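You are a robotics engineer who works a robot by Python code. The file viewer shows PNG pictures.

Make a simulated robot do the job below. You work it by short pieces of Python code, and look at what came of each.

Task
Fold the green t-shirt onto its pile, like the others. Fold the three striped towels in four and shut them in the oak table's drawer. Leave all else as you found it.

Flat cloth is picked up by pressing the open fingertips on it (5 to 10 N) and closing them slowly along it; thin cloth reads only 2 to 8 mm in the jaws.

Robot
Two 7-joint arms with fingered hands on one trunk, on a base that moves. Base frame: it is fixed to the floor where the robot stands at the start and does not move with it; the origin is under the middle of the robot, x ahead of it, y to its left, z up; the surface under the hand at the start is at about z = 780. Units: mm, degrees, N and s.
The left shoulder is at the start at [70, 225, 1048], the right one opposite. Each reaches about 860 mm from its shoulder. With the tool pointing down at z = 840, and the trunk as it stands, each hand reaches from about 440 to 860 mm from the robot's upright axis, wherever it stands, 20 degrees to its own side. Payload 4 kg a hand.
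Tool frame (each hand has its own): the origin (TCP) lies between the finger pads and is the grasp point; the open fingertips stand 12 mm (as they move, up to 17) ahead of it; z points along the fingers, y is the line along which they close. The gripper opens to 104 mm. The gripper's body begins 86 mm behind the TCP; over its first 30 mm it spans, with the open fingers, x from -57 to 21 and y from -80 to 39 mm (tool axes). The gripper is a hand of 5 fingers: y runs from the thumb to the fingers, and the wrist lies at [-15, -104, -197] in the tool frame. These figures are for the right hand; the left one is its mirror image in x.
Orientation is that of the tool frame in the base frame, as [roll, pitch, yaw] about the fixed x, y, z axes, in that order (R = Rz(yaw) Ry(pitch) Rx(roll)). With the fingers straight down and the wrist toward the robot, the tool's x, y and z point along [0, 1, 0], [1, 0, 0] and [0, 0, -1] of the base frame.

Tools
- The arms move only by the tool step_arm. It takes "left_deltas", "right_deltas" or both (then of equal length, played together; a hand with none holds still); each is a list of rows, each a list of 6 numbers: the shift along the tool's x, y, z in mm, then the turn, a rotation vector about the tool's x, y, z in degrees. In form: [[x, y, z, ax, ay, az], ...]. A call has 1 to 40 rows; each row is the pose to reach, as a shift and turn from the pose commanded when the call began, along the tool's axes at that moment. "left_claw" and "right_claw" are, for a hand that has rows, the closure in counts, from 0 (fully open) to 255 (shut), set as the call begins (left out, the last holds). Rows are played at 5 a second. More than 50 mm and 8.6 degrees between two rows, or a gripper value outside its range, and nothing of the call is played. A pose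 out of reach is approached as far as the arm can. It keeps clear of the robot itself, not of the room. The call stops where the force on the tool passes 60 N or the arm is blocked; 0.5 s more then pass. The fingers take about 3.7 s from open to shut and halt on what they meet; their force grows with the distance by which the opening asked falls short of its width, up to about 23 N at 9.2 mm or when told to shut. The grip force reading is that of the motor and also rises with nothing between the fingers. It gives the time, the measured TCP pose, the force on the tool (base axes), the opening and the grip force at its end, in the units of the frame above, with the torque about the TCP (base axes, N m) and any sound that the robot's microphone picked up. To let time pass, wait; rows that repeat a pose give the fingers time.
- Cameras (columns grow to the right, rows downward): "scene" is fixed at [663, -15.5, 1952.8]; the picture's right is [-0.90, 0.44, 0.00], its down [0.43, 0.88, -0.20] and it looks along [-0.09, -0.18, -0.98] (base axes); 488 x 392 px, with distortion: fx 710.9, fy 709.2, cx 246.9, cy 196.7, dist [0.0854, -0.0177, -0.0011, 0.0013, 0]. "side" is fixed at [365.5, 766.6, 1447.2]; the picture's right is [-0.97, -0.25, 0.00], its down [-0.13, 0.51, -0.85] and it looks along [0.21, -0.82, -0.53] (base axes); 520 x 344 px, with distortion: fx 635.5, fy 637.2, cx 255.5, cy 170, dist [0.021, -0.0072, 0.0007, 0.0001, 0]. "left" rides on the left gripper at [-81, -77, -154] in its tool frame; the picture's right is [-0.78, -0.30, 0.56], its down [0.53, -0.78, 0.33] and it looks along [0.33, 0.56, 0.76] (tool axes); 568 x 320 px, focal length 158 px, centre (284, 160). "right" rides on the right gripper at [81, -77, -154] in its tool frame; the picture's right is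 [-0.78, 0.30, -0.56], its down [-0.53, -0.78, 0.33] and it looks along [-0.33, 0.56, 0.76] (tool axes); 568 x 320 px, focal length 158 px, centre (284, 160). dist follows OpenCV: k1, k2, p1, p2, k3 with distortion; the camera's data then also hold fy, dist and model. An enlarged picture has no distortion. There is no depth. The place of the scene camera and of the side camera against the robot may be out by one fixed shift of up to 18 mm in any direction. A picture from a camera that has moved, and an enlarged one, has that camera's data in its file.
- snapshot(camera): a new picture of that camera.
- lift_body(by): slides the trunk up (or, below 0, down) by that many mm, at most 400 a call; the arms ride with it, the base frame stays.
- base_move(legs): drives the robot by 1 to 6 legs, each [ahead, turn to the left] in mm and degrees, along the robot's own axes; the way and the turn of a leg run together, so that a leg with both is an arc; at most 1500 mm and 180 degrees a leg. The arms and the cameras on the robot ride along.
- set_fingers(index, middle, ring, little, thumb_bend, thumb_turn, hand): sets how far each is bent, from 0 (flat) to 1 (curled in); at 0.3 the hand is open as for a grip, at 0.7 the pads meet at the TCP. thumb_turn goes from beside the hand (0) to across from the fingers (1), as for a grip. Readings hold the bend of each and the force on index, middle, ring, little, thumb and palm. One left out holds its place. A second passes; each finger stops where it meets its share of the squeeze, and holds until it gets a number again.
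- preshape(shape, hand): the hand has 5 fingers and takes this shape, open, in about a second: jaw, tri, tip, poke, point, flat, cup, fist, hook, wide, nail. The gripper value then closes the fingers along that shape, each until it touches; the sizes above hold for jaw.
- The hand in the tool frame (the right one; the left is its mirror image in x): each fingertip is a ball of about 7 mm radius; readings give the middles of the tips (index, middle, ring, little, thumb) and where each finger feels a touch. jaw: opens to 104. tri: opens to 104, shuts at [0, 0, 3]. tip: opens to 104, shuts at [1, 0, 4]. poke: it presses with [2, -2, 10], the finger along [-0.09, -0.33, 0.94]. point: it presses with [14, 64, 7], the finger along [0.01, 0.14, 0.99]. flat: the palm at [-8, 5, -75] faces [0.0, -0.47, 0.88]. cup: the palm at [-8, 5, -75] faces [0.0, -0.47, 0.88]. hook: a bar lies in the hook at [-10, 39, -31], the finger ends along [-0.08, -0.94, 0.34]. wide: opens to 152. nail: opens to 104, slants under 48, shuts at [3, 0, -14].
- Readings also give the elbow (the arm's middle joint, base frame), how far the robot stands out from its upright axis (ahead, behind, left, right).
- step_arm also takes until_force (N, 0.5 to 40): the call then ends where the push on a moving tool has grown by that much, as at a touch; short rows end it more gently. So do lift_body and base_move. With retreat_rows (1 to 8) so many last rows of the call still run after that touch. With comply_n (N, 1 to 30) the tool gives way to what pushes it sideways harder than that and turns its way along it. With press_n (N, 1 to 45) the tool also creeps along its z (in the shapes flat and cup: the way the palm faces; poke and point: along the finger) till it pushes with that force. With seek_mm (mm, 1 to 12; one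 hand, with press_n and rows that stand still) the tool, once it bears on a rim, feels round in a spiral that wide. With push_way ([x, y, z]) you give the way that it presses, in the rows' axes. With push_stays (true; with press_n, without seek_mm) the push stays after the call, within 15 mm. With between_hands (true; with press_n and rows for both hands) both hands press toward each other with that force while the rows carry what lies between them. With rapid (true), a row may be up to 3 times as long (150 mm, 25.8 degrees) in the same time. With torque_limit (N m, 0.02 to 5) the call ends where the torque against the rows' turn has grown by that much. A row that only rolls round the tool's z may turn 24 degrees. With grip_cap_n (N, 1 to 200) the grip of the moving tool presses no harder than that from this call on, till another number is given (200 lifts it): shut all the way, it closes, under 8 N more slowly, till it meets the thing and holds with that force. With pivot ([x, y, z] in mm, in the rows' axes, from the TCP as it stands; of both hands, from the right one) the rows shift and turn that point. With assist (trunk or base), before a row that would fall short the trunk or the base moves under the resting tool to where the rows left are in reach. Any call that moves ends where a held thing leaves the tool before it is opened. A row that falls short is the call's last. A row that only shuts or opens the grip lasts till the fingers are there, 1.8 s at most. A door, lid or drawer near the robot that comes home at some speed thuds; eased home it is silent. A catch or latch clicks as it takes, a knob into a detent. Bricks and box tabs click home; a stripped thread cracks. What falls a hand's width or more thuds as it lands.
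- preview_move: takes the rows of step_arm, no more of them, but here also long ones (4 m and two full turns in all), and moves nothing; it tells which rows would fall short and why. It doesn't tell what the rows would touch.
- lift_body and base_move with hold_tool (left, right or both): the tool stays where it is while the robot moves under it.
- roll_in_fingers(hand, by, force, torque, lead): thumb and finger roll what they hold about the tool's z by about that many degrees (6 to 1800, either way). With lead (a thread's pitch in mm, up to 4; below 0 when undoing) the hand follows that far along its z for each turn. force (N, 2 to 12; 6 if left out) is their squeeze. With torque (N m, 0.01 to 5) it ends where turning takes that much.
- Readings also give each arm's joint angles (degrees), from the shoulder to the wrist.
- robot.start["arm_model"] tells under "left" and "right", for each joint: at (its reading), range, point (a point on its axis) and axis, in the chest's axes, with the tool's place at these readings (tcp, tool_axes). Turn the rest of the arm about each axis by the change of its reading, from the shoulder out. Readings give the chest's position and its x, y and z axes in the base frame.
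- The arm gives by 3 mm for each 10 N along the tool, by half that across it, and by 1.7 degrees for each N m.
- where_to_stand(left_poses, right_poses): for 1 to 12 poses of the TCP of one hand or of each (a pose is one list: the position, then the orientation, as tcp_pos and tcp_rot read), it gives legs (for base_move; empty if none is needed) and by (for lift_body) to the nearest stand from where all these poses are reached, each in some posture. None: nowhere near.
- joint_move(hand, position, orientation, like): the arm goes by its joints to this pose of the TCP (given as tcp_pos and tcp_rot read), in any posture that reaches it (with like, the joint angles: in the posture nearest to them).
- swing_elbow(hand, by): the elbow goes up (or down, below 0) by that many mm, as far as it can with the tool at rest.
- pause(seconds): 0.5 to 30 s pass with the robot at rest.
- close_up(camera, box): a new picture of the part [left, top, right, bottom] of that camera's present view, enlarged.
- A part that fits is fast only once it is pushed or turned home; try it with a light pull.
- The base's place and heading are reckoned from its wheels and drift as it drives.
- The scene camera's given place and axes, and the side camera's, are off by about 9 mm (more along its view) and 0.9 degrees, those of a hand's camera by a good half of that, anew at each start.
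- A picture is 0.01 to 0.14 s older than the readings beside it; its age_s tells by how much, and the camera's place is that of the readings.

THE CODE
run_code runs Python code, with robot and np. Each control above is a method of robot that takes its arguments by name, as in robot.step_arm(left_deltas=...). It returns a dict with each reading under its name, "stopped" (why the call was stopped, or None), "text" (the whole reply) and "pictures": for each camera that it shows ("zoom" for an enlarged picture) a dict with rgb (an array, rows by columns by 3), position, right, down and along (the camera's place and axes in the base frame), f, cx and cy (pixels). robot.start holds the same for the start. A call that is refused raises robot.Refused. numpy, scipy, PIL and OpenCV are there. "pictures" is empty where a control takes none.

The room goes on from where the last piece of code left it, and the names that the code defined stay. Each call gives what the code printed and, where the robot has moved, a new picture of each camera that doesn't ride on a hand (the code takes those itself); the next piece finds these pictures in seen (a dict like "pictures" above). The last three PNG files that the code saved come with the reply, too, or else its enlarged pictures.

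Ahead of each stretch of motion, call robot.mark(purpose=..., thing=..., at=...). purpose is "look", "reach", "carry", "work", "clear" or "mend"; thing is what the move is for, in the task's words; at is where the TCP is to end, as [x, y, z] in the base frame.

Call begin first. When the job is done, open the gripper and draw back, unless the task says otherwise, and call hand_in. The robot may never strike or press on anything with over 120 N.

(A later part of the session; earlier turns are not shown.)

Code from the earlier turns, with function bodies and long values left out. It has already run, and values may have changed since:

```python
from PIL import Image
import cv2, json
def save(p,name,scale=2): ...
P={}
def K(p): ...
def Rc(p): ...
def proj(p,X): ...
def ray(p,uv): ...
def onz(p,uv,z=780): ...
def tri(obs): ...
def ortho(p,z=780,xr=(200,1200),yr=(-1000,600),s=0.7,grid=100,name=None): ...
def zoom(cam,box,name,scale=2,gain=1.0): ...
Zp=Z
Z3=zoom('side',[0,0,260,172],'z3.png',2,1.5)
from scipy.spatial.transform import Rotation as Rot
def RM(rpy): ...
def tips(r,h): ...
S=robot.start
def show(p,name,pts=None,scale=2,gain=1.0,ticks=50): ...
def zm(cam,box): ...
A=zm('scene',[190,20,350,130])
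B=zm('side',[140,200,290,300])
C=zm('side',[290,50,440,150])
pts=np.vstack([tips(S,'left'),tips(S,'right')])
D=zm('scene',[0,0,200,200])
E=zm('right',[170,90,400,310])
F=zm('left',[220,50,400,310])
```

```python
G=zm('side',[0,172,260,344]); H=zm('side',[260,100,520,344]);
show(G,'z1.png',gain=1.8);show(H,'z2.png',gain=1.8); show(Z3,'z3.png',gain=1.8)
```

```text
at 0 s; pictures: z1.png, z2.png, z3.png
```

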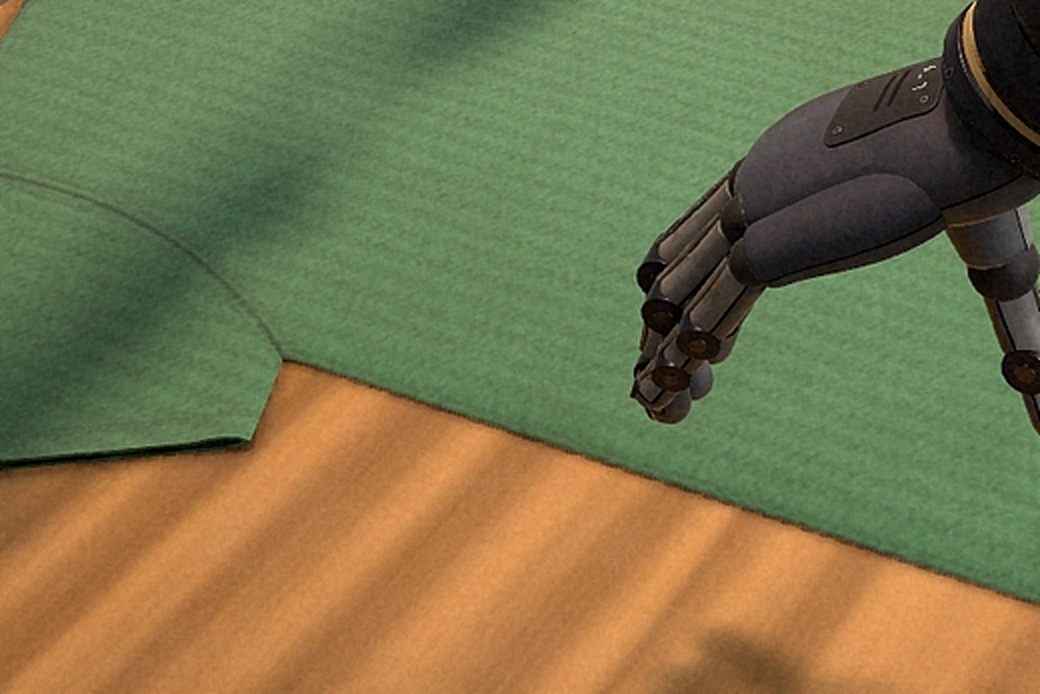

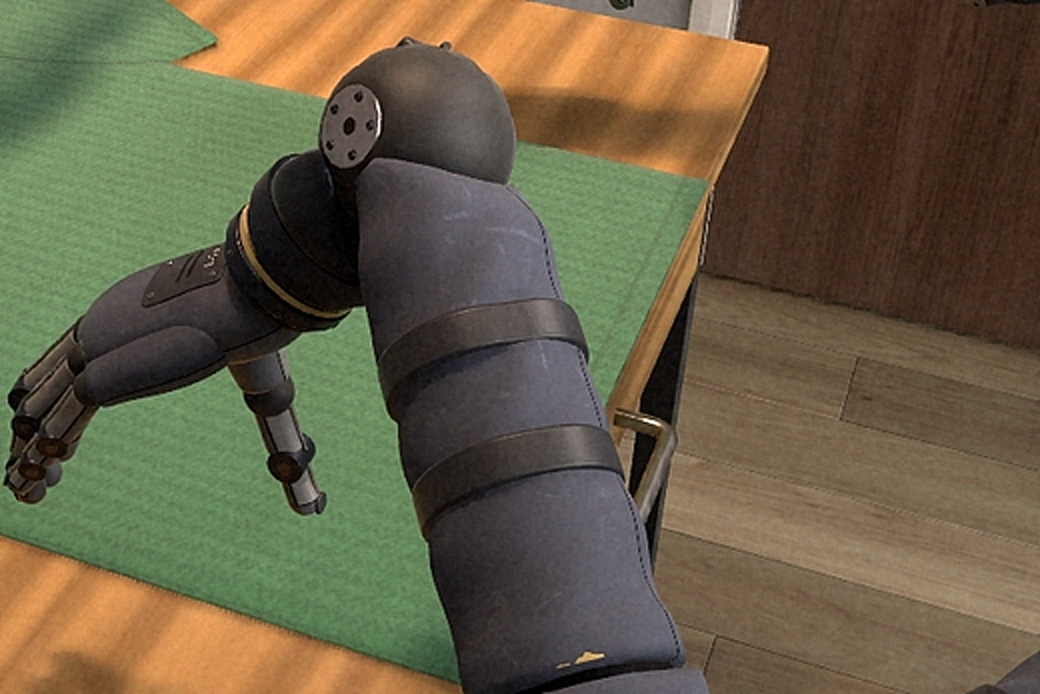

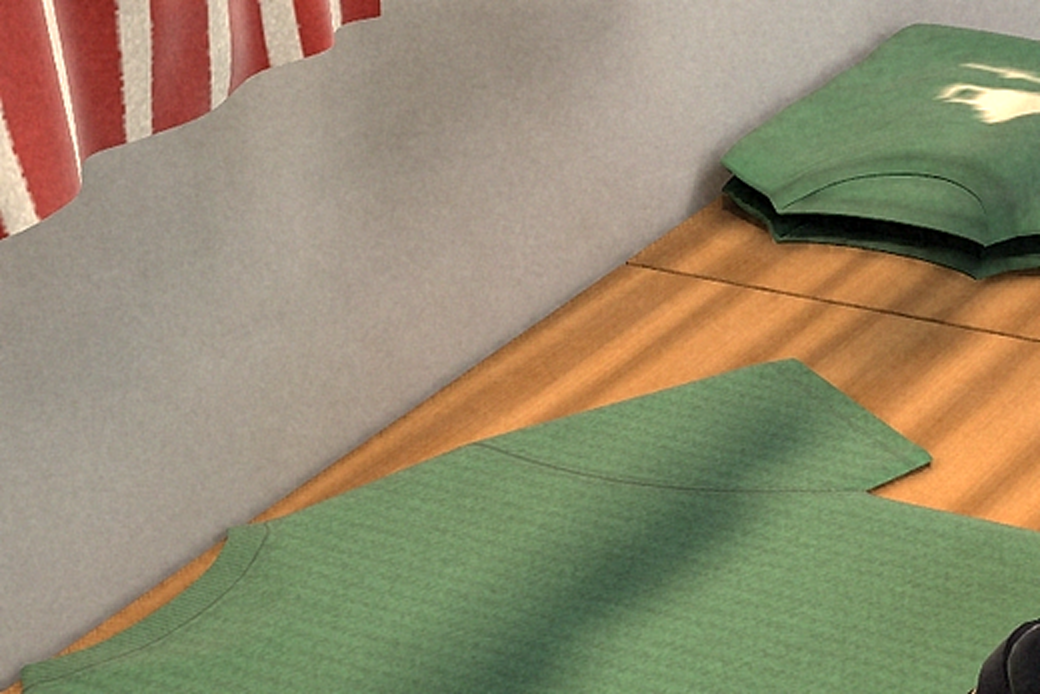

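```python
from scipy.optimize import least_squares
def d2(u,v,s=2): return ((u+.5)/s-.5,(v+.5)/s-.5)
CAL={c:np.zeros(6) for c in ['scene','side','left','right']}
def cor(p,c,x=None):
    x=CAL[c] if x is None else x
    R=Rc(p); q=dict(p); R2=Rot.from_rotvec(np.radians(x[:3])).as_matrix()@R
    q['right'],q['down'],q['along']=R2; q['position']=p['position']+R.T@x[3:]; return q
known=[('scene',A,d2(190,545),pts[5]),('scene',A,d2(605,320),pts[9]),
('side',B,d2(848,528),pts[4]),('side',B,d2(237,460),pts[0]),('side',C,d2(583,345),pts[9]),('side',C,d2(160,306),pts[5]),
('right',E,d2(592,183),pts[5]),('right',E,d2(618,202),pts[6]),('right',E,d2(646,215),pts[7]),('right',E,d2(516,448),pts[9]),
('left',F,d2(551,462),pts[4]),('left',F,d2(486,243),pts[0]),('left',F,d2(465,258),pts[1]),('left',F,d2(440,270),pts[2])]
feat={'hemR':(4,[('scene',A,d2(852,429)),('side',H,d2(709,182)),('right',E,d2(289,585))]),
'pitR':(4,[('scene',D,d2(383,597)),('side',Z3,d2(868,491)),('right',E,d2(617,89))]),
'slvR1':(5,[('scene',D,d2(395,485)),('side',Z3,d2(931,461)),('right',E,d2(645,130))]),
'slvR2':(5,[('side',Z3,d2(794,358)),('right',E,d2(724,116))]),
'pitL':(4,[('side',G,d2(283,359)),('left',F,d2(546,97))]),
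'slvL1':(5,[('side',G,d2(251,440)),('left',F,d2(511,132))]),
'junF':(0,[('scene',D,d2(340,113)),('side',Zp,d2(622,518))]),
'junB':(0,[('side',Z3,d2(627,264)),('right',E,d2(785,94))]),
'shR':(4,[('side',Z3,d2(472,443)),('right',P['right'],d2(630,157))]),
}
names=list(feat); cams=list(CAL)
X0=np.array([onz(feat[n][1][0][1],feat[n][1][0][2])[:2] for n in names])
def res(v):
    cal={c:v[6*i:6*i+6] for i,c in enumerate(cams)}; zt=v[24]; X=v[25:].reshape(-1,2); o=[]
    def e(c,p,uv,Xw,s):
        q=cor(p,c,cal[c]); d=Xw-q['position']; L=np.linalg.norm(d); return (d/L-ray(q,uv))*L/s
    for c,p,uv,Xw in known: o+=list(e(c,p,uv,Xw,1.5))
    for n,x in zip(names,X):
        for c,p,uv in feat[n][1]: o+=list(e(c,p,uv,np.array([*x,zt+feat[n][0]]),2))
    for c in cams:
        o+=list(cal[c][:3]/(0.6 if c in('scene','side') else .4))+list(cal[c][3:]/(12 if c in('scene','side') else 3))
    o.append((zt-780)/5)
    return np.array(o)
s=least_squares(res,np.r_[np.zeros(24),780,X0.ravel()])
np.set_printoptions(precision=1,suppress=True,linewidth=160)
for i,c in enumerate(cams): CAL[c]=s.x[6*i:6*i+6]; print(c,CAL[c])
print(s.x[24],s.cost,abs(s.fun).max())
for n,x in zip(names,s.x[25:].reshape(-1,2)): print(n,x)
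zt=s.x[24]
for n,c,p,uv,dz in [('hemL','left',F,d2(722,606),4),('slvL2','left',F,d2(442,99),4),('tFL','left',F,d2(418,612),0),('tBL','left',F,d2(394,65),0),('tFR','side',C,d2(945,462),0),('colR','side',Z3,d2(230,529),4),('colL','side',Z3,d2(22,666),4),('shL','left',P['left'],d2(594,71),4),('sideFR','side',Zp,d2(950,178),0)]:
    print(n,onz(cor(p,c),uv,zt+dz))
```

```text
scene [ 0.8 -0.  -0.5  0.8 10.8 17.6]
side [ 0.7  0.5  0.5  2.7  3.5 14.9]
left [-0.  -0.1  0.  -0.3  3.6 -2. ]
right [-0.1  0.   0.1 -2.  -1.5 -2.8]
781.1510024228495 25.67074166025751 3.0710012671751996
hemR [ 353.4 -324.6]
pitR [ 755.2 -388.3]
slvR1 [ 731.7 -430.2]
slvR2 [ 845.1 -530.3]
pitL [832.8 102. ]
slvL1 [821.8 148.5]
junF [ 681.5 -598. ]
junB [ 998.5 -644.5]
shR [ 982.1 -379.5]
hemL [434.  167.9 785.2]
slvL2 [963.8 209.2 785.2]
tFL [471.2 379.1 781.2]
tBL [1145.9  267.3  781.2]
tFR [ 321.5 -539.3  781.2]
colR [1062.3 -260.5  785.2]
colL [1089.8 -114.6  785.2]
shL [1043.1   24.8  785.2]
sideFR [  609.3 -1058.7   781.2]
at 0 s; pictures: none, as the robot has not moved
```

```python
TH=np.radians(-9.2); RT=np.array([[np.cos(TH),-np.sin(TH),0],[np.sin(TH),np.cos(TH),0],[0,0,1]])
def W(t): return np.array(t,float)@RT.T     # table -> base
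def T(w): return np.array(w,float)@RT       # base -> table
def tc(p,c):
    q=cor(p,c)
    for k in('position','right','down','along'): q[k]=T(q[k])
    return q
def zt_(cam,box): return tc(zm(cam,box),cam)
def snap(cam): return tc(robot.snapshot(camera=cam)['pictures'][cam],cam)
def onu(p,uv,u):
    v=ray(p,uv); return p['position']+v*(u-p['position'][0])/v[0]
I=zt_('scene',[0,0,244,196]); J=zt_('scene',[0,196,244,392]); L=zt_('right',[408,0,568,160])
show(I,'z1.png',gain=1.5);show(J,'z2.png',gain=1.5);show(L,'z3.png',gain=1.8)
ZpT=tc(Zp,'side')
for n,uv,z in [('lowcolL',(186,368),790),('lowcolR',(465,418),790),('lowshR',(630,400),786),('lowfoldR',(843,195),795),('lowshL',(114,300),790)]:
    print(n,onz(ZpT,d2(*uv),z))
for z in (815,825,835):
  print(z,[onz(ZpT,d2(*uv),z)[:2] for uv in [(191,329),(472,373),(636,342),(828,133),(378,70),(112,262)]])
print('wall corner',onu(ZpT,d2(626,50),1100))
```

```text
lowcolL [1009.9 -529.   790. ]
lowcolR [ 866. -531.  790.]
lowshR [ 808.8 -589.8  786. ]
lowfoldR [ 802.4 -863.   795. ]
lowshL [1082.9 -588.7  790. ]
815 [array([1000.1, -518.7]), array([ 860., -526.]), array([ 806.5, -590. ]), array([ 823.6, -895.6]), array([1085.7, -889.2]), array([1075.5, -576.8])]
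825 [array([ 987.9, -497.4]), array([ 850. , -504.6]), array([ 797.4, -567.6]), array([ 814.2, -868.2]), array([1072. , -861.9]), array([1062. , -554.6])]
835 [array([ 975.7, -476.1]), array([ 840. , -483.2]), array([ 788.3, -545.2]), array([ 804.8, -840.9]), array([1058.4, -834.7]), array([1048.6, -532.4])]
wall corner [ 1100.  -1283.9   708.6]
at 0 s; pictures: z1.png, z2.png, z3.png
```

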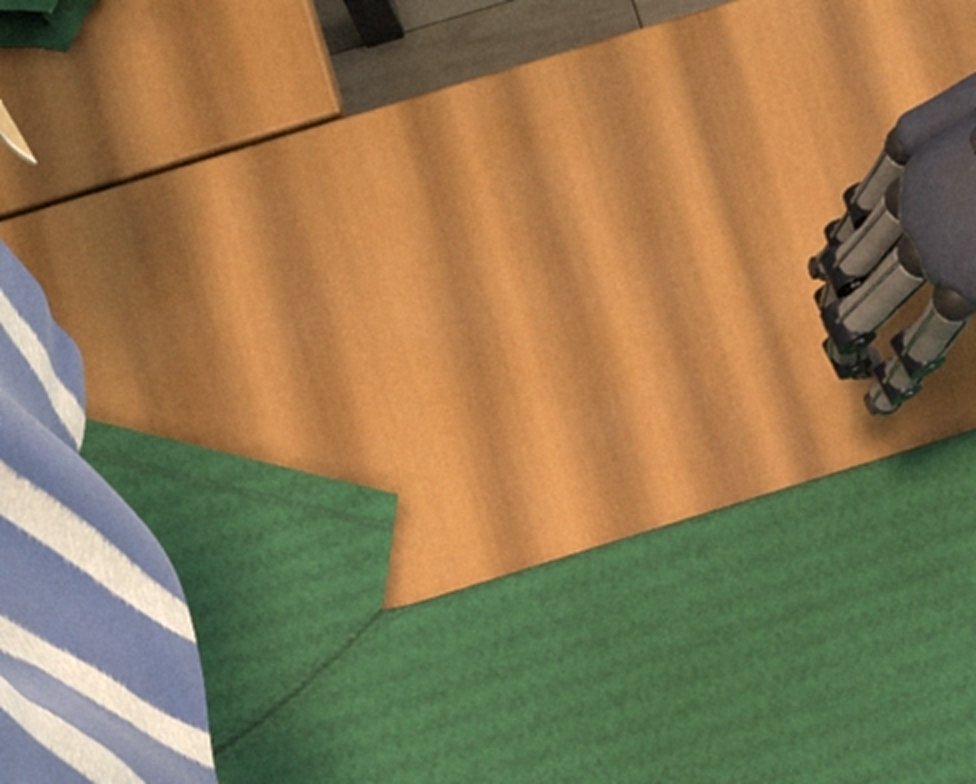

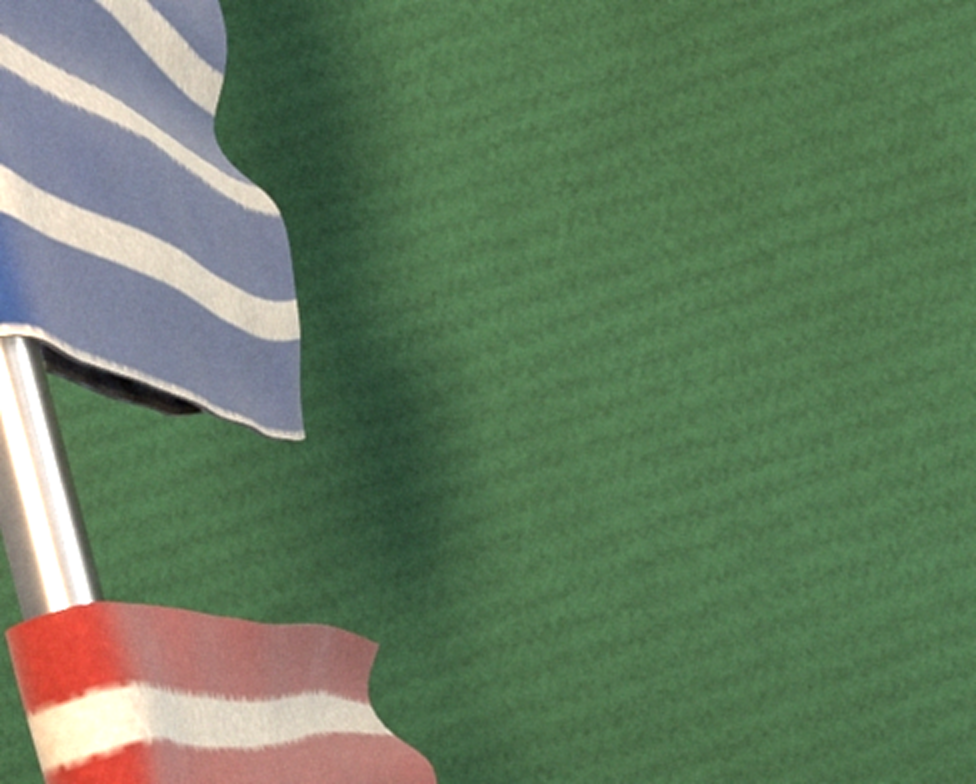

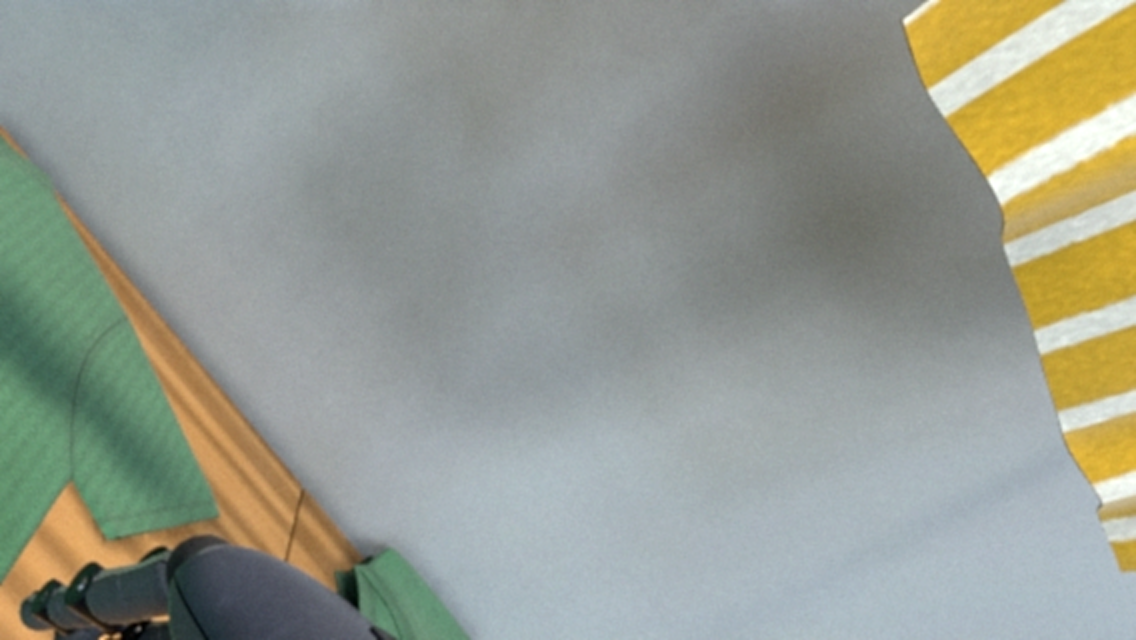

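```python
print('yellow corner',tri([(I,d2(35,163)),(L,d2(903,22))]))
Z3T=tc(Z3,'side')
print('red corner',tri([(J,d2(378,645)),(Z3T,d2(380,15))]))
for u in (830,850,870):
    print(u,'blue BL',onu(J,d2(303,438),u),'blue back',onu(J,d2(200,412),u+20),'rail',onu(J,d2(14,340),u+12),onu(J,d2(62,605),u+12),'yel',onu(L,d2(1122,571),u), 'red',onu(Z3T,d2(0,238),u))
def rows_to(r,h,poses):
    p0=np.array(r[h+'_tcp_pos']);R0=RM(r[h+'_tcp_rot'])
    return [list(R0.T@(np.array(p)-p0))+list(np.degrees(Rot.from_matrix(R0.T@R).as_rotvec())) for p,R in poses]
Rd=RM([180,0,90])
def Rz(a): return Rot.from_euler('z',a,degrees=True).as_matrix()
r=robot.preview_move(right_deltas=rows_to(S,'right',[([x,-100,900],Rz(90)@Rd) for x in (400,350,300,250,200,150,100)]))
print(r['text'])
```

```text
yellow corner (array([ 826.8, -320.1, 1130.7]), [1.4291134832495915, 1.429113483249682])
red corner (array([ 823.6,   70. , 1140.2]), [0.013631322134088967, 0.013631322134138984])
830 blue BL [ 830.     9.4 1134.8] blue back [ 850.    -3.2 1157. ] rail [ 842.    -7.7 1326.6] [ 842.    49.8 1338. ] yel [ 830.  -584.3 1129.2] red [ 830.   259.6 1125.2]
850 blue BL [ 850.    -0.9 1041.8] blue back [ 870.   -13.7 1076. ] rail [ 862.   -19.2 1260.6] [ 862.    44.5 1273.2] yel [ 850.  -604.5 1132.9] red [ 850.   241.2 1114.7]
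870 blue BL [870.  -11.2 948.8] blue back [890.  -24.3 995.1] rail [ 882.   -30.6 1194.5] [ 882.    39.3 1208.4] yel [ 870.  -624.8 1136.6] red [ 870.   222.7 1104.1]
right hand would fall short: row 4, 5, 6, 7 (row 4: joint 4 at its end (1 is at the shoulder); short by 36.0 mm and 0.0 degrees; the last pose is in reach with the trunk moved by 300.0 mm; with assist the robot looks for a place from which the rows are in reach)
right fingertips at the last pose, as now bent (base frame): [[94.0, -42.0, 897.0], [111.0, -41.0, 896.0], [128.0, -41.0, 900.0], [143.0, -43.0, 919.0], [100.0, -159.0, 898.0]]
at 0 s; pictures: scene, side
```

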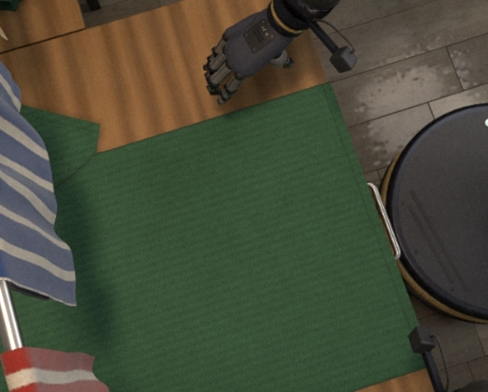

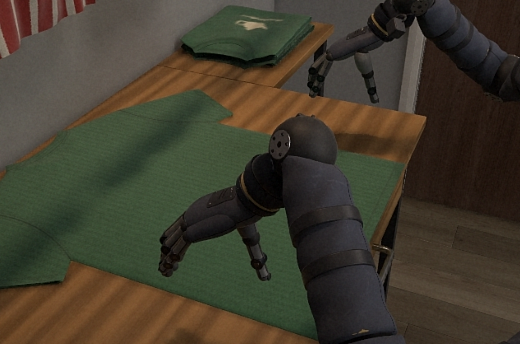

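```python
AM=S['arm_model']
def fk(h,q,allp=False):
    m=AM[h]; R=np.eye(3); t=np.zeros(3); ps=[]
    for i in range(7):
        p=np.array(m['point'][i]); a=np.array(m['axis'][i]); a=a/np.linalg.norm(a)
        ps.append(R@p+t)
        th=np.radians(q[i]-m['at'][i]); Kx=np.array([[0,-a[2],a[1]],[a[2],0,-a[0]],[-a[1],a[0],0]])
        Ri=np.eye(3)+np.sin(th)*Kx+(1-np.cos(th))*Kx@Kx
        t=t+R@(p-Ri@p); R=R@Ri
    o=(R@np.array(m['tcp'])+t, R@np.array(m['tool_axes']).T)
    return o+(np.array(ps),) if allp else o
def Ry(a): return Rot.from_euler('y',a,degrees=True).as_matrix()
def Rx(a): return Rot.from_euler('x',a,degrees=True).as_matrix()
for z in (900,750,650):
  for yaw in (90,130):
    ps=[([400,-150,z],Rz(yaw)@Rd)]+[([x,0,z],Rz(yaw)@Rd) for x in (350,300,260,220,180,140,100,60,20)]
    r=robot.preview_move(right_deltas=rows_to(S,'right',ps)); print(z,yaw,r['text'].split('\n')[0])
print(r.keys())
```

```text
900 90 right hand would fall short: row 5, 6, 7, 8, 9, 10 (row 5: joint 4 at its end (1 is at the shoulder); short by 31.0 mm and 0.0 degrees; the last pose is in reach with the trunk moved by 300.0 mm; with assist the robot looks for a place from which the rows are in reach)
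900 130 right hand would fall short: row 6, 7, 8, 9, 10 (row 6: the arm would meet the robot's body; short by 14.0 mm and 0.0 degrees; the last pose is in reach with the trunk moved by 300.0 mm; with assist the robot looks for a place from which the rows are in reach)
750 90 right hand would fall short: row 5, 6, 7, 8, 9, 10 (row 5: joint 4 at its end (1 is at the shoulder); short by 11.0 mm and 0.0 degrees; the last pose is in reach with the trunk moved by 150.0 mm; with assist the robot looks for a place from which the rows are in reach)
750 130 right hand would fall short: row 8, 9, 10 (row 8: joint 4 at its end (1 is at the shoulder); short by 40.0 mm and 0.0 degrees; the last pose is in reach with the trunk moved by 150.0 mm; with assist the robot looks for a place from which the rows are in reach)
650 90 right hand would fall short: row 7, 8, 9, 10 (row 7: the arm would meet the robot's body; short by 23.0 mm and 0.0 degrees; the last pose is in reach with the trunk moved by 50.0 mm; with assist the robot looks for a place from which the rows are in reach)
650 130 right hand would fall short: row 9, 10 (row 9: the arm would meet the robot's body; short by 38.0 mm and 0.0 degrees; the last pose is in reach with the trunk moved by 50.0 mm; with assist the robot looks for a place from which the rows are in reach)
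dict_keys(['stopped', 'text', 'right hand would fall short', 'right fingertips at the last pose, as now bent (base frame)', 'pictures'])
at 0 s; pictures: scene, side
```

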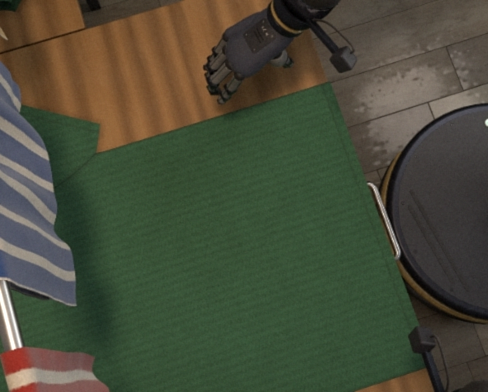

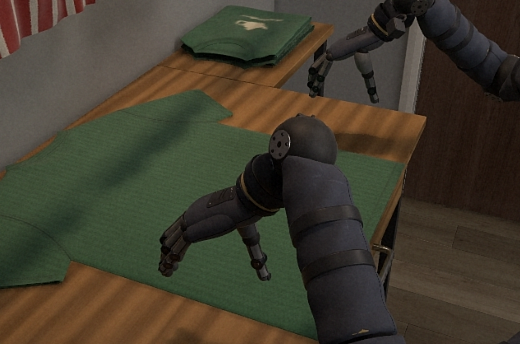

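```python
def axes_at(h,q):
    m=AM[h]; R=np.eye(3); t=np.zeros(3); ps=[]; ax=[]
    for i in range(7):
        p=MP[h][i]; a=MA[h][i]; ps.append(R@p+t); ax.append(R@a)
        th=np.radians(q[i]-m['at'][i]); Kx=MK[h][i]
        Ri=np.eye(3)+np.sin(th)*Kx+(1-np.cos(th))*Kx@Kx
        t=t+R@(p-Ri@p); R=R@Ri
    return R@np.array(m['tcp'])+t, R@np.array(m['tool_axes']).T, np.array(ps), np.array(ax)
MP={h:np.array(AM[h]['point']) for h in AM}; MA={h:np.array(AM[h]['axis'])/np.linalg.norm(AM[h]['axis'],axis=1)[:,None] for h in AM}
MK={h:[np.array([[0,-a[2],a[1]],[a[2],0,-a[0]],[-a[1],a[0],0]]) for a in MA[h]] for h in AM}
LIM=np.array(AM['left']['range'])
def ik(h,p,R,q0,it=60):
    q=np.array(q0,float); lo=LIM[:,0]+3; hi=LIM[:,1]-3; mid=LIM.mean(1); half=(LIM[:,1]-LIM[:,0])/2
    for k in range(it):
        t,Rt,ps,ax=axes_at(h,q)
        e=np.r_[p-t,200*cv2.Rodrigues(R@Rt.T)[0].ravel()]
        if np.linalg.norm(e)<0.5 and k>3: break
        Jm=np.vstack([np.cross(ax,t-ps).T,200*ax.T])
        w=np.ones(7)
        for _ in range(2):
            Jw=Jm*w; Ji=Jw.T@np.linalg.inv(Jw@Jw.T+100*np.eye(6))
            g=-((q-mid)/half)**7*0.1*(k<it-15)
            dq=w*(Ji@e+(np.eye(7)-Ji@Jw)@g)
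            blk=((q>=hi-1e-6)&(dq>0))|((q<=lo+1e-6)&(dq<0))
            if not blk.any(): break
            w[blk]=0
        dq=np.degrees(dq); dq*=min(1,15/max(1e-9,abs(dq).max())); q=np.clip(q+dq,lo,hi)
    t,Rt,ps,ax=axes_at(h,q)
    return q,np.linalg.norm(np.r_[p-t,200*cv2.Rodrigues(R@Rt.T)[0].ravel()])
def spheres(h,q):
    t,R,ps,ax=axes_at(h,q); m=1 if h=='right' else -1; o=[]
    for a in np.linspace(0.25,1,5): o.append([*(ps[1]+(ps[3]-ps[1])*a),55])
    for a in np.linspace(0.2,1,5): o.append([*(ps[3]+(ps[5]-ps[3])*a),48 if a<1 else 55])
    for l,rr in [([-15,-65,-145],45),([-17,-25,-100],42),([-17,20,-70],38),([81,-77,-154],26),([0,-35,-45],18),([-15,25,-25],22)]:
        o.append([*(t+R@(np.array(l)*[m,1,1])),rr])
    return np.array(o)
def boxd(sp,lo,hi):
    d=np.maximum(np.maximum(np.array(lo)-sp[:,:3],sp[:,:3]-np.array(hi)),0); return (np.linalg.norm(d,axis=1)-sp[:,3]).min()
TOW={'red':(65,335),'blue':(-260,10),'yellow':(-585,-320)}
def toR(st,p,R):  # stand=(u,v,heading,chest z) table frame -> chest frame
    Q=Rz(st[2]); return Q.T@(np.array(p,float)-[st[0],st[1],st[3]]),Q.T@R
def evalplan(st,path,q0=None,verbose=False):
    q=dict(q0 or {h:AM[h]['at'] for h in AM}); n=len(next(iter(path.values()))); out=[]
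    for i in range(n):
        sp={};err=0;body=1e3;tow=1e3;wall=1e3;tab=1e3
        for h in path:
            p,R=toR(st,*path[h][i]); q[h],e=ik(h,p,R,q[h]); err=max(err,e)
            s=spheres(h,q[h]); sp[h]=s
            body=min(body,boxd(s[3:],[-120,-150,-130],[125,150,150]),boxd(s[3:],[-150,-80,-800],[40,80,0]))
            w=s.copy(); w[:,:3]=s[:,:3]@Rz(st[2]).T+[st[0],st[1],st[3]]
            for a,b in TOW.values(): tow=min(tow,boxd(w,[812,a,1128],[860,b,1370]))
            tow=min(tow,boxd(w,[830,-700,1320],[1100,450,1380]))
            wall=min(wall,(1100-w[:,0]-w[:,3]).min(),(w[:,1]-w[:,3]+1280).min())
            tab=min(tab,boxd(w[:14],[404,-481,640],[1090,450,781]),boxd(w[:14],[770,-948,740],[1090,-481,830]))
        aa=1e3
        if len(sp)==2:
            a,b=sp['left'],sp['right']; aa=(np.linalg.norm(a[:,None,:3]-b[None,:,:3],axis=2)-a[:,None,3]-b[None,:,3]).min()
        mar=min(np.minimum(q[h]-LIM[:,0],LIM[:,1]-q[h]).min() for h in path)
        out.append([err,mar,aa,body,tow,wall,tab])
        if verbose: print(np.round(out[-1]),{h:np.round(q[h]) for h in path})
    o=np.array(out); return np.r_[o[:,0].max(),o[:,1:].min(0)]
def HR(yaw=0,pitch=0,roll=0):
    # yaw: where the thumb->fingers line heads; pitch: fingers tilt toward that heading; roll: fingers tilt to the left of it
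    return Rz(yaw)@Rx(roll)@Ry(-pitch)@Rd
import time
def foldpath(a,b,hgt,n=5):
    a=np.array(a,float);b=np.array(b,float)
    return [a+(b-a)*(1-np.cos(t))/2+[0,0,hgt*np.sin(t)] for t in np.linspace(0,np.pi,n)]
far=foldpath([890,-360,795],[890,55,805],90); near=foldpath([435,-240,795],[435,-68,800],75)
t0=time.time()
print('err,jointmargin,arm-arm,body,towel,wall,table')
for st in [(150,-14,0,1048),(200,-14,0,1048),(200,-14,0,1130),(170,-14,0,1100),(200,-60,10,1100),(200,-100,20,1100)]:
    print(st,evalplan(st,{'right':[(p,HR(0)) for p in far],'left':[(p,HR(-90)) for p in near]}))
for st in [(200,50,-45,1048),(230,100,-50,1048),(200,0,-30,1100),(230,-14,-45,1100),(200,-14,-45,1048)]:
    print('swap',st,evalplan(st,{'left':[(p,HR(0)) for p in far],'right':[(p,HR(0)) for p in near]}))
print(time.time()-t0)
```

```text
err,jointmargin,arm-arm,body,towel,wall,table
(150, -14, 0, 1048) [  0.5   6.2  20.9  52.9  -6.4 152.   46. ]
(200, -14, 0, 1048) [  0.3   3.8  23.9   3.   -6.4 152.   46. ]
(200, -14, 0, 1130) [  0.    8.7  48.9   3.   -6.4 152.   46. ]
(170, -14, 0, 1100) [  0.1   9.2  38.   33.   -6.4 152.   46. ]
(200, -60, 10, 1100) [  0.1   8.2  62.9 -12.8  -6.4 152.   46. ]
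(200, -100, 20, 1100) [  0.3  11.3  76.7 -19.2  -6.4 152.   46. ]
swap (200, 50, -45, 1048) [  7.4   3.  156.6 -13.1  -6.4 152.   46. ]
swap (230, 100, -50, 1048) [ 16.7   3.  194.3   8.   -6.4 152.   45.8]
swap (200, 0, -30, 1100) [ 45.9   3.  131.6 -25.3  -6.4 152.   32.4]
swap (230, -14, -45, 1100) [ 26.1   3.  141.  -55.   -6.4 152.   41.3]
swap (200, -14, -45, 1048) [  8.3   3.  118.2 -38.8  -6.4 152.   45.4]
0.7298409938812256
at 0 s; pictures: none, as the robot has not moved
```

```python
far=foldpath([903,-347,795],[903,36,808],105); near=foldpath([432,-238,795],[432,-72,803],80)
for st in [(120,-14,0,1048),(140,-14,0,1048),(140,-14,0,1100),(160,-14,0,1100),(160,-14,0,1130)]:
  for yn in (-30,-45,-60):
    path={'right':[(p,HR(y,pt)) for p,y,pt in zip(far,[0,0,5,10,10],[0,10,18,18,15])],'left':[(p,HR(yn)) for p in near]}
    e=evalplan(st,path)
    txt=''
    if st[3]==1048:
        rw={h:rows_to(S,h,[(toR(st,p,R)[0]+[0,0,1048],toR(st,p,R)[1]) for p,R in [(path[h][0][0]+[0,0,60],path[h][0][1])]+path[h]]) for h in path}
        txt=robot.preview_move(left_deltas=rw['left'],right_deltas=rw['right'])['text']; txt=[l[:170] for l in txt.split('\n') if 'fingertips' not in l]
    print(st,yn,e,txt)
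```

```text
(120, -14, 0, 1048) -30 [  0.2   4.8 -33.8  49.1  39.  139.2  46. ] ['every row is in reach']
(120, -14, 0, 1048) -45 [  0.4   6.8  -5.9  49.3  39.  139.2  46. ] ['every row is in reach']
(120, -14, 0, 1048) -60 [  0.3   8.3  14.3  52.4  39.  139.2  46. ] ['every row is in reach']
(140, -14, 0, 1048) -30 [  0.2   4.2 -27.4  29.2  39.  139.2  46. ] ['every row is in reach']
(140, -14, 0, 1048) -45 [  0.2   4.3 -10.8  29.3  39.  139.2  46. ] ['every row is in reach']
(140, -14, 0, 1048) -60 [  0.4   5.5  15.3  32.4  39.  139.2  46. ] ['every row is in reach']
(140, -14, 0, 1100) -30 [  0.1   4.1 -22.1  29.1  39.  139.   46. ] 
(140, -14, 0, 1100) -45 [  0.    7.2   4.2  29.3  39.  139.   46. ] 
(140, -14, 0, 1100) -60 [  0.3   8.3  30.9  32.4  39.  139.   46. ] 
(160, -14, 0, 1100) -30 [  0.1   4.7 -17.7   9.1  39.  139.1  46. ] 
(160, -14, 0, 1100) -45 [  0.1   5.    2.9   9.3  39.  139.1  46. ] 
(160, -14, 0, 1100) -60 [  0.1   5.8  25.9  12.4  39.  139.1  46. ] 
(160, -14, 0, 1130) -30 [  0.1   3.8  -6.3   9.1  39.  139.1  46. ] 
(160, -14, 0, 1130) -45 [  0.1   7.1  17.5   9.3  39.  139.1  46. ] 
(160, -14, 0, 1130) -60 [  0.1   7.6  41.5  12.4  39.  139.1  46. ]
at 0 s; pictures: scene, side
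```

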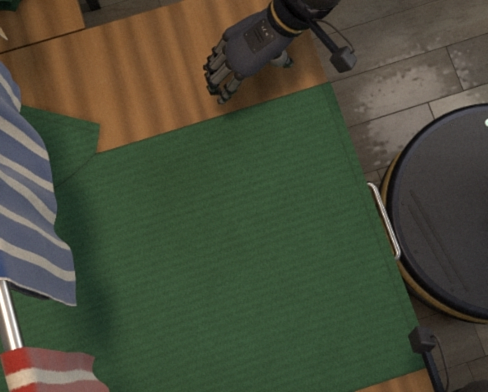

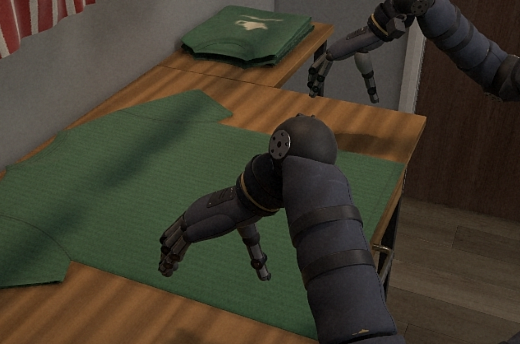

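```python
from scipy.interpolate import PchipInterpolator
from scipy.spatial.transform import RotationSpline, Slerp
ODO={'R':np.eye(3),'t':np.zeros(3)}
def TT(w): return T(w)@ODO['R'].T+ODO['t']           # reported -> true table
def WW(t): return W((np.array(t,float)-ODO['t'])@ODO['R'])
def TR(R): return ODO['R']@RT.T@R
def WR(R): return RT@ODO['R'].T@R
def tc(p,c):
    q=cor(p,c); hand=c in('left','right')
    q['position']=TT(q['position']) if hand else T(q['position'])
    for k in('right','down','along'): q[k]=TR(q[k]) if hand else T(q[k])
    return q
ST={'r':S}
def upd(r):
    if 'left_tcp_pos' in r: ST['r']=r
    return r
def pose(h): r=ST['r']; return TT(r[h+'_tcp_pos']),TR(RM(r[h+'_tcp_rot']))
def ttips(h): return TT(tips(ST['r'],h))
def stand():
    r=ST['r']; c=TT(r['chest position']); a=TR(np.array(r['chest axes'][0])); return (c[0],c[1],np.degrees(np.arctan2(a[1],a[0])),c[2])
def qnow(): return {h:ST['r'][h+'_joint angles'] for h in('left','right')}
def ypr(R):
    a=Rot.from_matrix(R@Rd.T).as_euler('ZXY',degrees=True); return np.array([a[0],-a[2],a[1]])
def rep(r=None):
    r=r or ST['r']; print('t',r['time_s'],'stopped',r['stopped'],'stand',np.array(stand()))
    for h in('left','right'):
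        p,R=pose(h); print(h,p,ypr(R),'F',r[h+'_contact_force'],'w',r[h+'_width'],'g',r[h+'_gripper_force'],'ff',r[h+'_finger forces'],'elb',TT(r[h+'_elbow']))
    for l in r['text'].split('\n'):
        if any(w in l.lower() for w in('short','sound','heard','left the','bump','slip','thud','click')): print('!!',l)
def mark(purpose,thing,at): robot.mark(purpose=purpose,thing=thing,at=[float(x) for x in WW(at)])
def plan(way,step=35,ang=7,ease=True,tk=None):
    # way: {hand:[(p,R),...]} waypoints in table frame, same count for each hand -> dense poses
    hs=list(way); full={h:[pose(h)]+[(np.array(p,float),R) for p,R in way[h]] for h in hs}; n=len(full[hs[0]])
    seg=[max(max(np.linalg.norm(full[h][i+1][0]-full[h][i][0])/step,np.degrees(Rot.from_matrix(full[h][i][1].T@full[h][i+1][1]).magnitude())/ang) for h in hs) for i in range(n-1)]
    t=np.r_[0,np.cumsum(np.maximum(seg,0.3))]; N=max(1,int(np.ceil(t[-1]*(1.1 if ease else 1))))
    while True:
        s=np.arange(1,N+1)/N
        if ease: s=0.7*s+0.3*(1-np.cos(np.pi*s))/2
        s=np.clip(s*t[-1],0,t[-1]); out={}; ok=True
        for h in hs:
            Ps=PchipInterpolator(t,np.array([p for p,R in full[h]]))(s); Rs=Slerp(t,Rot.from_matrix([R for p,R in full[h]]))(s).as_matrix()
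            out[h]=list(zip(Ps,Rs)); al=[full[h][0]]+out[h]
            for a,b in zip(al,al[1:]):
                if np.linalg.norm(a[0]-b[0])>48 or np.degrees(Rot.from_matrix(a[1].T@b[1]).magnitude())>8.3: ok=False
        if ok: return out
        N+=1
def rows(h,ps):
    p0,R0=pose(h); return [[float(x) for x in list(R0.T@(p-p0))+list(np.degrees(Rot.from_matrix(R0.T@R).as_rotvec()))] for p,R in ps]
def check(d,pv=True):
    full={h:d.get(h) or [pose(h)]*len(next(iter(d.values()))) for h in('left','right')}
    e=evalplan(stand(),full,qnow()); print('rows',len(full['left']),'err,jm,aa,body,towel,wall,table',e)
    if pv:
        n=len(full['left']); k=int(np.ceil(n/40))
        tx=robot.preview_move(**{h+'_deltas':rows(h,d[h][::-1][::k][::-1]) for h in d})['text']; L=[l[:260] for l in tx.split('\n') if 'fingertips' not in l]; print(L); return L==['every row is in reach']
def run(d,claw=None,**kw):
    n=len(next(iter(d.values())))
    for i in range(0,n,40):
        a={h+'_deltas':rows(h,d[h][i:i+40]) for h in d}
        if claw is not None and i==0:
            for h in d:
                c=claw.get(h) if isinstance(claw,dict) else claw
                if c is not None: a[h+'_claw']=int(c)
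        r=upd(robot.step_arm(**a,**kw))
        if r['stopped']: break
    return r
def go(way,claw=None,step=35,ang=7,force=False,**kw):
    d=plan(way,step,ang); ok=check(d)
    if not ok and not force: raise RuntimeError('not in reach')
    r=run(d,claw,**kw); rep(r); return r
for st in [(150,12,0,1100),(150,-10,0,1100)]:
    print(st,evalplan(st,{'right':[(p,HR(y,pt)) for p,y,pt in zip(far,[0,0,5,10,10],[0,10,18,18,15])],'left':[(p,HR(-55)) for p in near]}))
mark('reach','green t-shirt',[680,270,945])
upd(robot.lift_body(by=52))
r=upd(robot.base_move(legs=[[150,-9.2]])); rep(r); print(r['text'])
```

```text
(150, 12, 0, 1100) [  0.3   9.9   4.3  20.5  39.  139.2  46. ]
(150, -10, 0, 1100) [  0.2   7.   17.5  20.5  39.  139.2  46. ]
t 2.9 stopped None stand [ 147.1   11.7   -0.4 1100.2]
left [717.6 186.  944.8] [-0.4 -0.1  0. ] F [-1.4, 1.6, 2.2] w 103.6 g 0.0 ff [0.0, 0.0, 0.0, 0.0, 0.1, 0.0] elb [462.8 432.6 998. ]
right [ 629.6 -338.6  953. ] [-0.3 -0.   0. ] F [-1.4, 1.4, -0.2] w 103.6 g 0.2 ff [0.1, 0.0, 0.1, 0.0, 0.1, 0.1] elb [ 324.4 -489.4  956. ]
time_s: 2.9
left_tcp_pos: [738.1, 68.9, 944.8]
left_tcp_rot: [-179.9, 0.0, 80.4]
left_contact_force: [-1.4, 1.6, 2.2]
left_ft_torque: [-0.38, 0.04, -0.02]
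left_width: 103.6
left_gripper_force: 0.0
left_shape: jaw
left_bend: [0.3, 0.3, 0.3, 0.3, 0.3, 0.97]
left_finger forces: [0.0, 0.0, 0.0, 0.0, 0.1, 0.0]
left_fingertips: [[-5.1, 58.2, 2.9], [11.4, 59.5, 4.3], [26.7, 59.6, 0.0], [42.8, 57.3, -19.4], [-0.1, -59.3, 1.6]]
left_joint angles: [64.4, 39.4, -48.8, 110.3, 46.3, -97.2, 50.5]
left_elbow: [526.0, 353.0, 998.0]
right_tcp_pos: [567.4, -434.9, 953.0]
right_tcp_rot: [180.0, 0.0, 80.5]
right_contact_force: [-1.4, 1.4, -0.2]
right_ft_torque: [0.13, -0.16, -0.19]
right_width: 103.6
right_gripper_force: 0.2
right_shape: jaw
right_bend: [0.3, 0.3, 0.3, 0.3, 0.3, 0.97]
right_finger forces: [0.1, 0.0, 0.1, 0.0, 0.1, 0.1]
right_fingertips: [[6.2, 58.6, 2.8], [-10.8, 58.7, 4.2], [-27.9, 59.4, -0.6], [-43.2, 57.0, -19.2], [0.1, -59.2, 1.4]]
right_joint angles: [31.7, 57.0, -5.0, 122.5, 56.4, -98.7, 29.7]
right_elbow: [242.0, -535.0, 956.0]
trunk travel left (down, up): [-595.0, 345.0]
robot x, y, heading: [146.3, -14.4, -9.2]
stands out: [650.0, 270.0, 500.0, 580.0]
chest position: [147.1, -12.0, 1100.2]
chest axes: [[0.986, -0.1668, -0.0015], [0.1668, 0.986, 0.0004], [0.0014, -0.0006, 1.0]]
at 3 s; pictures: scene, side
```

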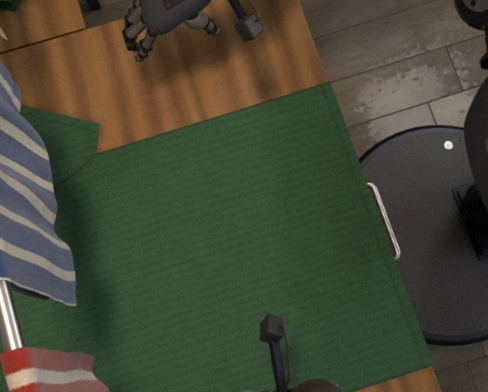

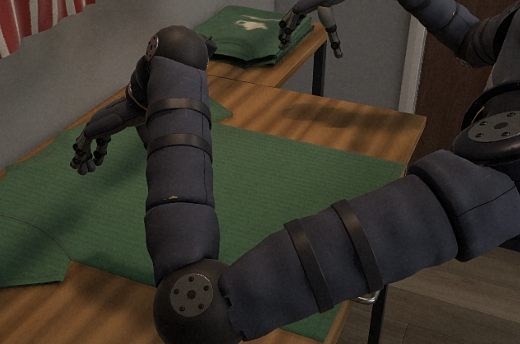

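```python
Lh=snap('left');Rh=snap('right');Sc=tc(seen['scene'],'scene');Sd=tc(seen['side'],'side')
LM=np.array([[400.8,-263.9,785],[807.6,-262.6,785],[791,-307.7,786],[919,-388.4,786],[1030,-217.6,785],[1090,-87.3,785],[1094,61,785],[805.8,233.8,785],[787.5,278,786],[918,360.6,786],[401.6,235.1,785],[768,-481,781],[1088.7,-476.6,781],[403.6,-481,781],[404.5,449.5,781],[1088,447,781],[770.7,-947.7,781]])
show(Lh,'z1.png',LM,gain=1.6);show(Rh,'z2.png',LM,gain=1.6);show(Sc,'z3.png',np.vstack([ttips('left'),ttips('right')]),gain=1.6)
```

```text
at 3 s; pictures: z1.png, z2.png, z3.png
```

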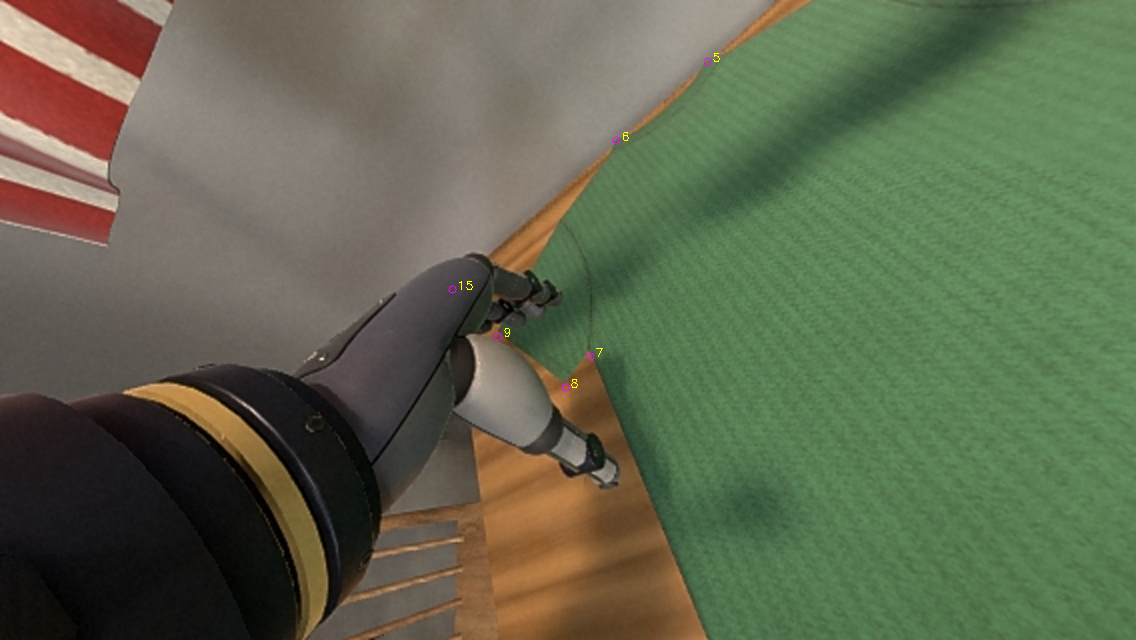

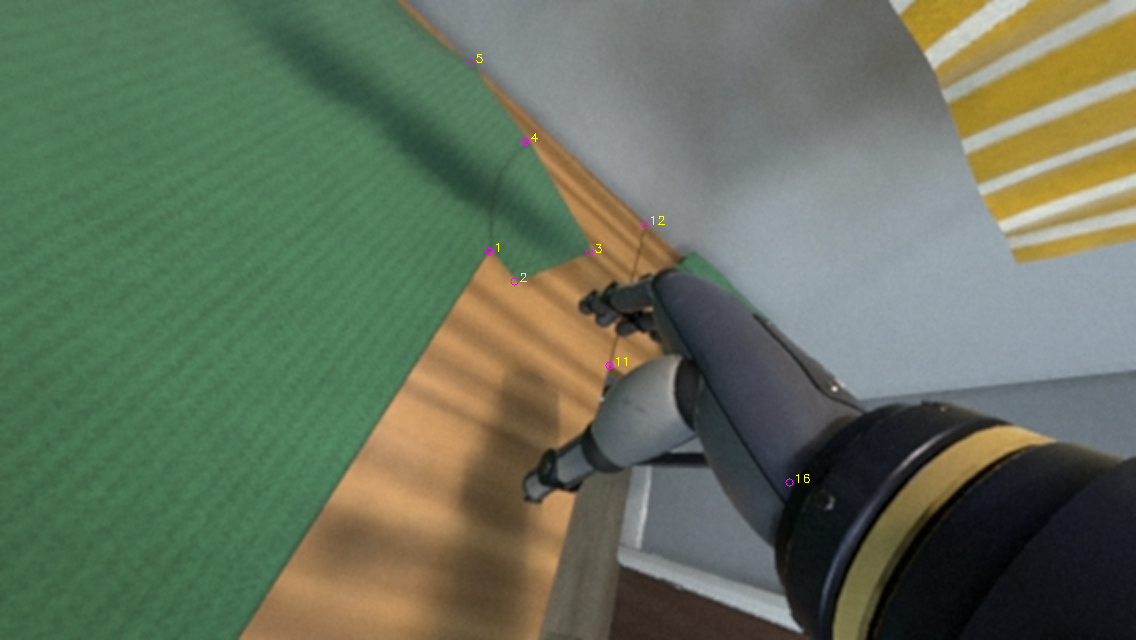

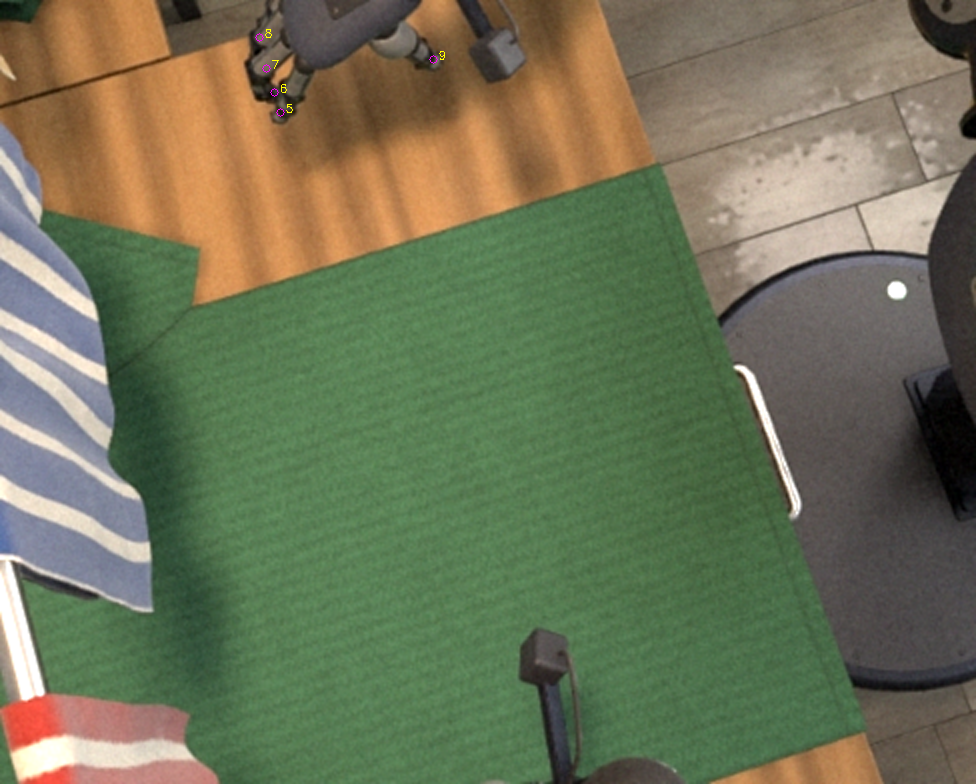

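```python
rep()
mark('reach','green t-shirt',[903,-347,808])
way={'right':[([780,-345,865],HR(0)),([903,-347,808],HR(0,1))],'left':[([520,-90,870],HR(-35)),([433,-235,808],HR(-45,1))]}
r=go(way,claw=150)
Lh=snap('left');Rh=snap('right')
show(Lh,'z1.png',LM,gain=1.6);show(Rh,'z2.png',LM,gain=1.6)
print(ttips('left'),ttips('right'))
```

```text
t 2.9 stopped None stand [ 147.1   11.7   -0.4 1100.2]
left [717.6 186.  944.8] [-0.4 -0.1  0. ] F [-1.4, 1.6, 2.2] w 103.6 g 0.0 ff [0.0, 0.0, 0.0, 0.0, 0.1, 0.0] elb [462.8 432.6 998. ]
right [ 629.6 -338.6  953. ] [-0.3 -0.   0. ] F [-1.4, 1.4, -0.2] w 103.6 g 0.2 ff [0.1, 0.0, 0.1, 0.0, 0.1, 0.1] elb [ 324.4 -489.4  956. ]
rows 17 err,jm,aa,body,towel,wall,table [  0.    7.7  15.5  41.7  65.  140.2  59.3]
['every row is in reach']
t 6.8 stopped None stand [ 146.    12.    -0.4 1100.5]
left [ 431.8 -235.3  808.5] [-45.    0.9   0.2] F [-0.6, 0.5, 1.8] w 43.8 g 0.1 ff [0.0, 0.0, 0.0, 0.0, 0.0, 0.0] elb [491.7 129.3 951. ]
right [ 902.2 -346.9  808.7] [ 0.2  0.9 -0.2] F [-4.4, -0.1, -1.0] w 43.6 g 0.1 ff [0.0, 0.1, 0.1, 0.0, 0.0, 0.1] elb [ 485.9 -347.8  969. ]
[[ 447.7 -260.4  805.1]
 [ 458.7 -247.8  806.3]
 [ 470.9 -237.3  809.4]
 [ 483.2 -227.8  820.9]
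 [ 411.4 -215.2  805.5]] [[ 930.7 -341.   804.8]
 [ 930.8 -357.6  805.2]
 [ 931.3 -373.5  809.1]
 [ 932.9 -389.5  820.8]
 [ 873.4 -346.6  804.8]]
at 7 s; pictures: scene, side, z1.png, z2.png
```

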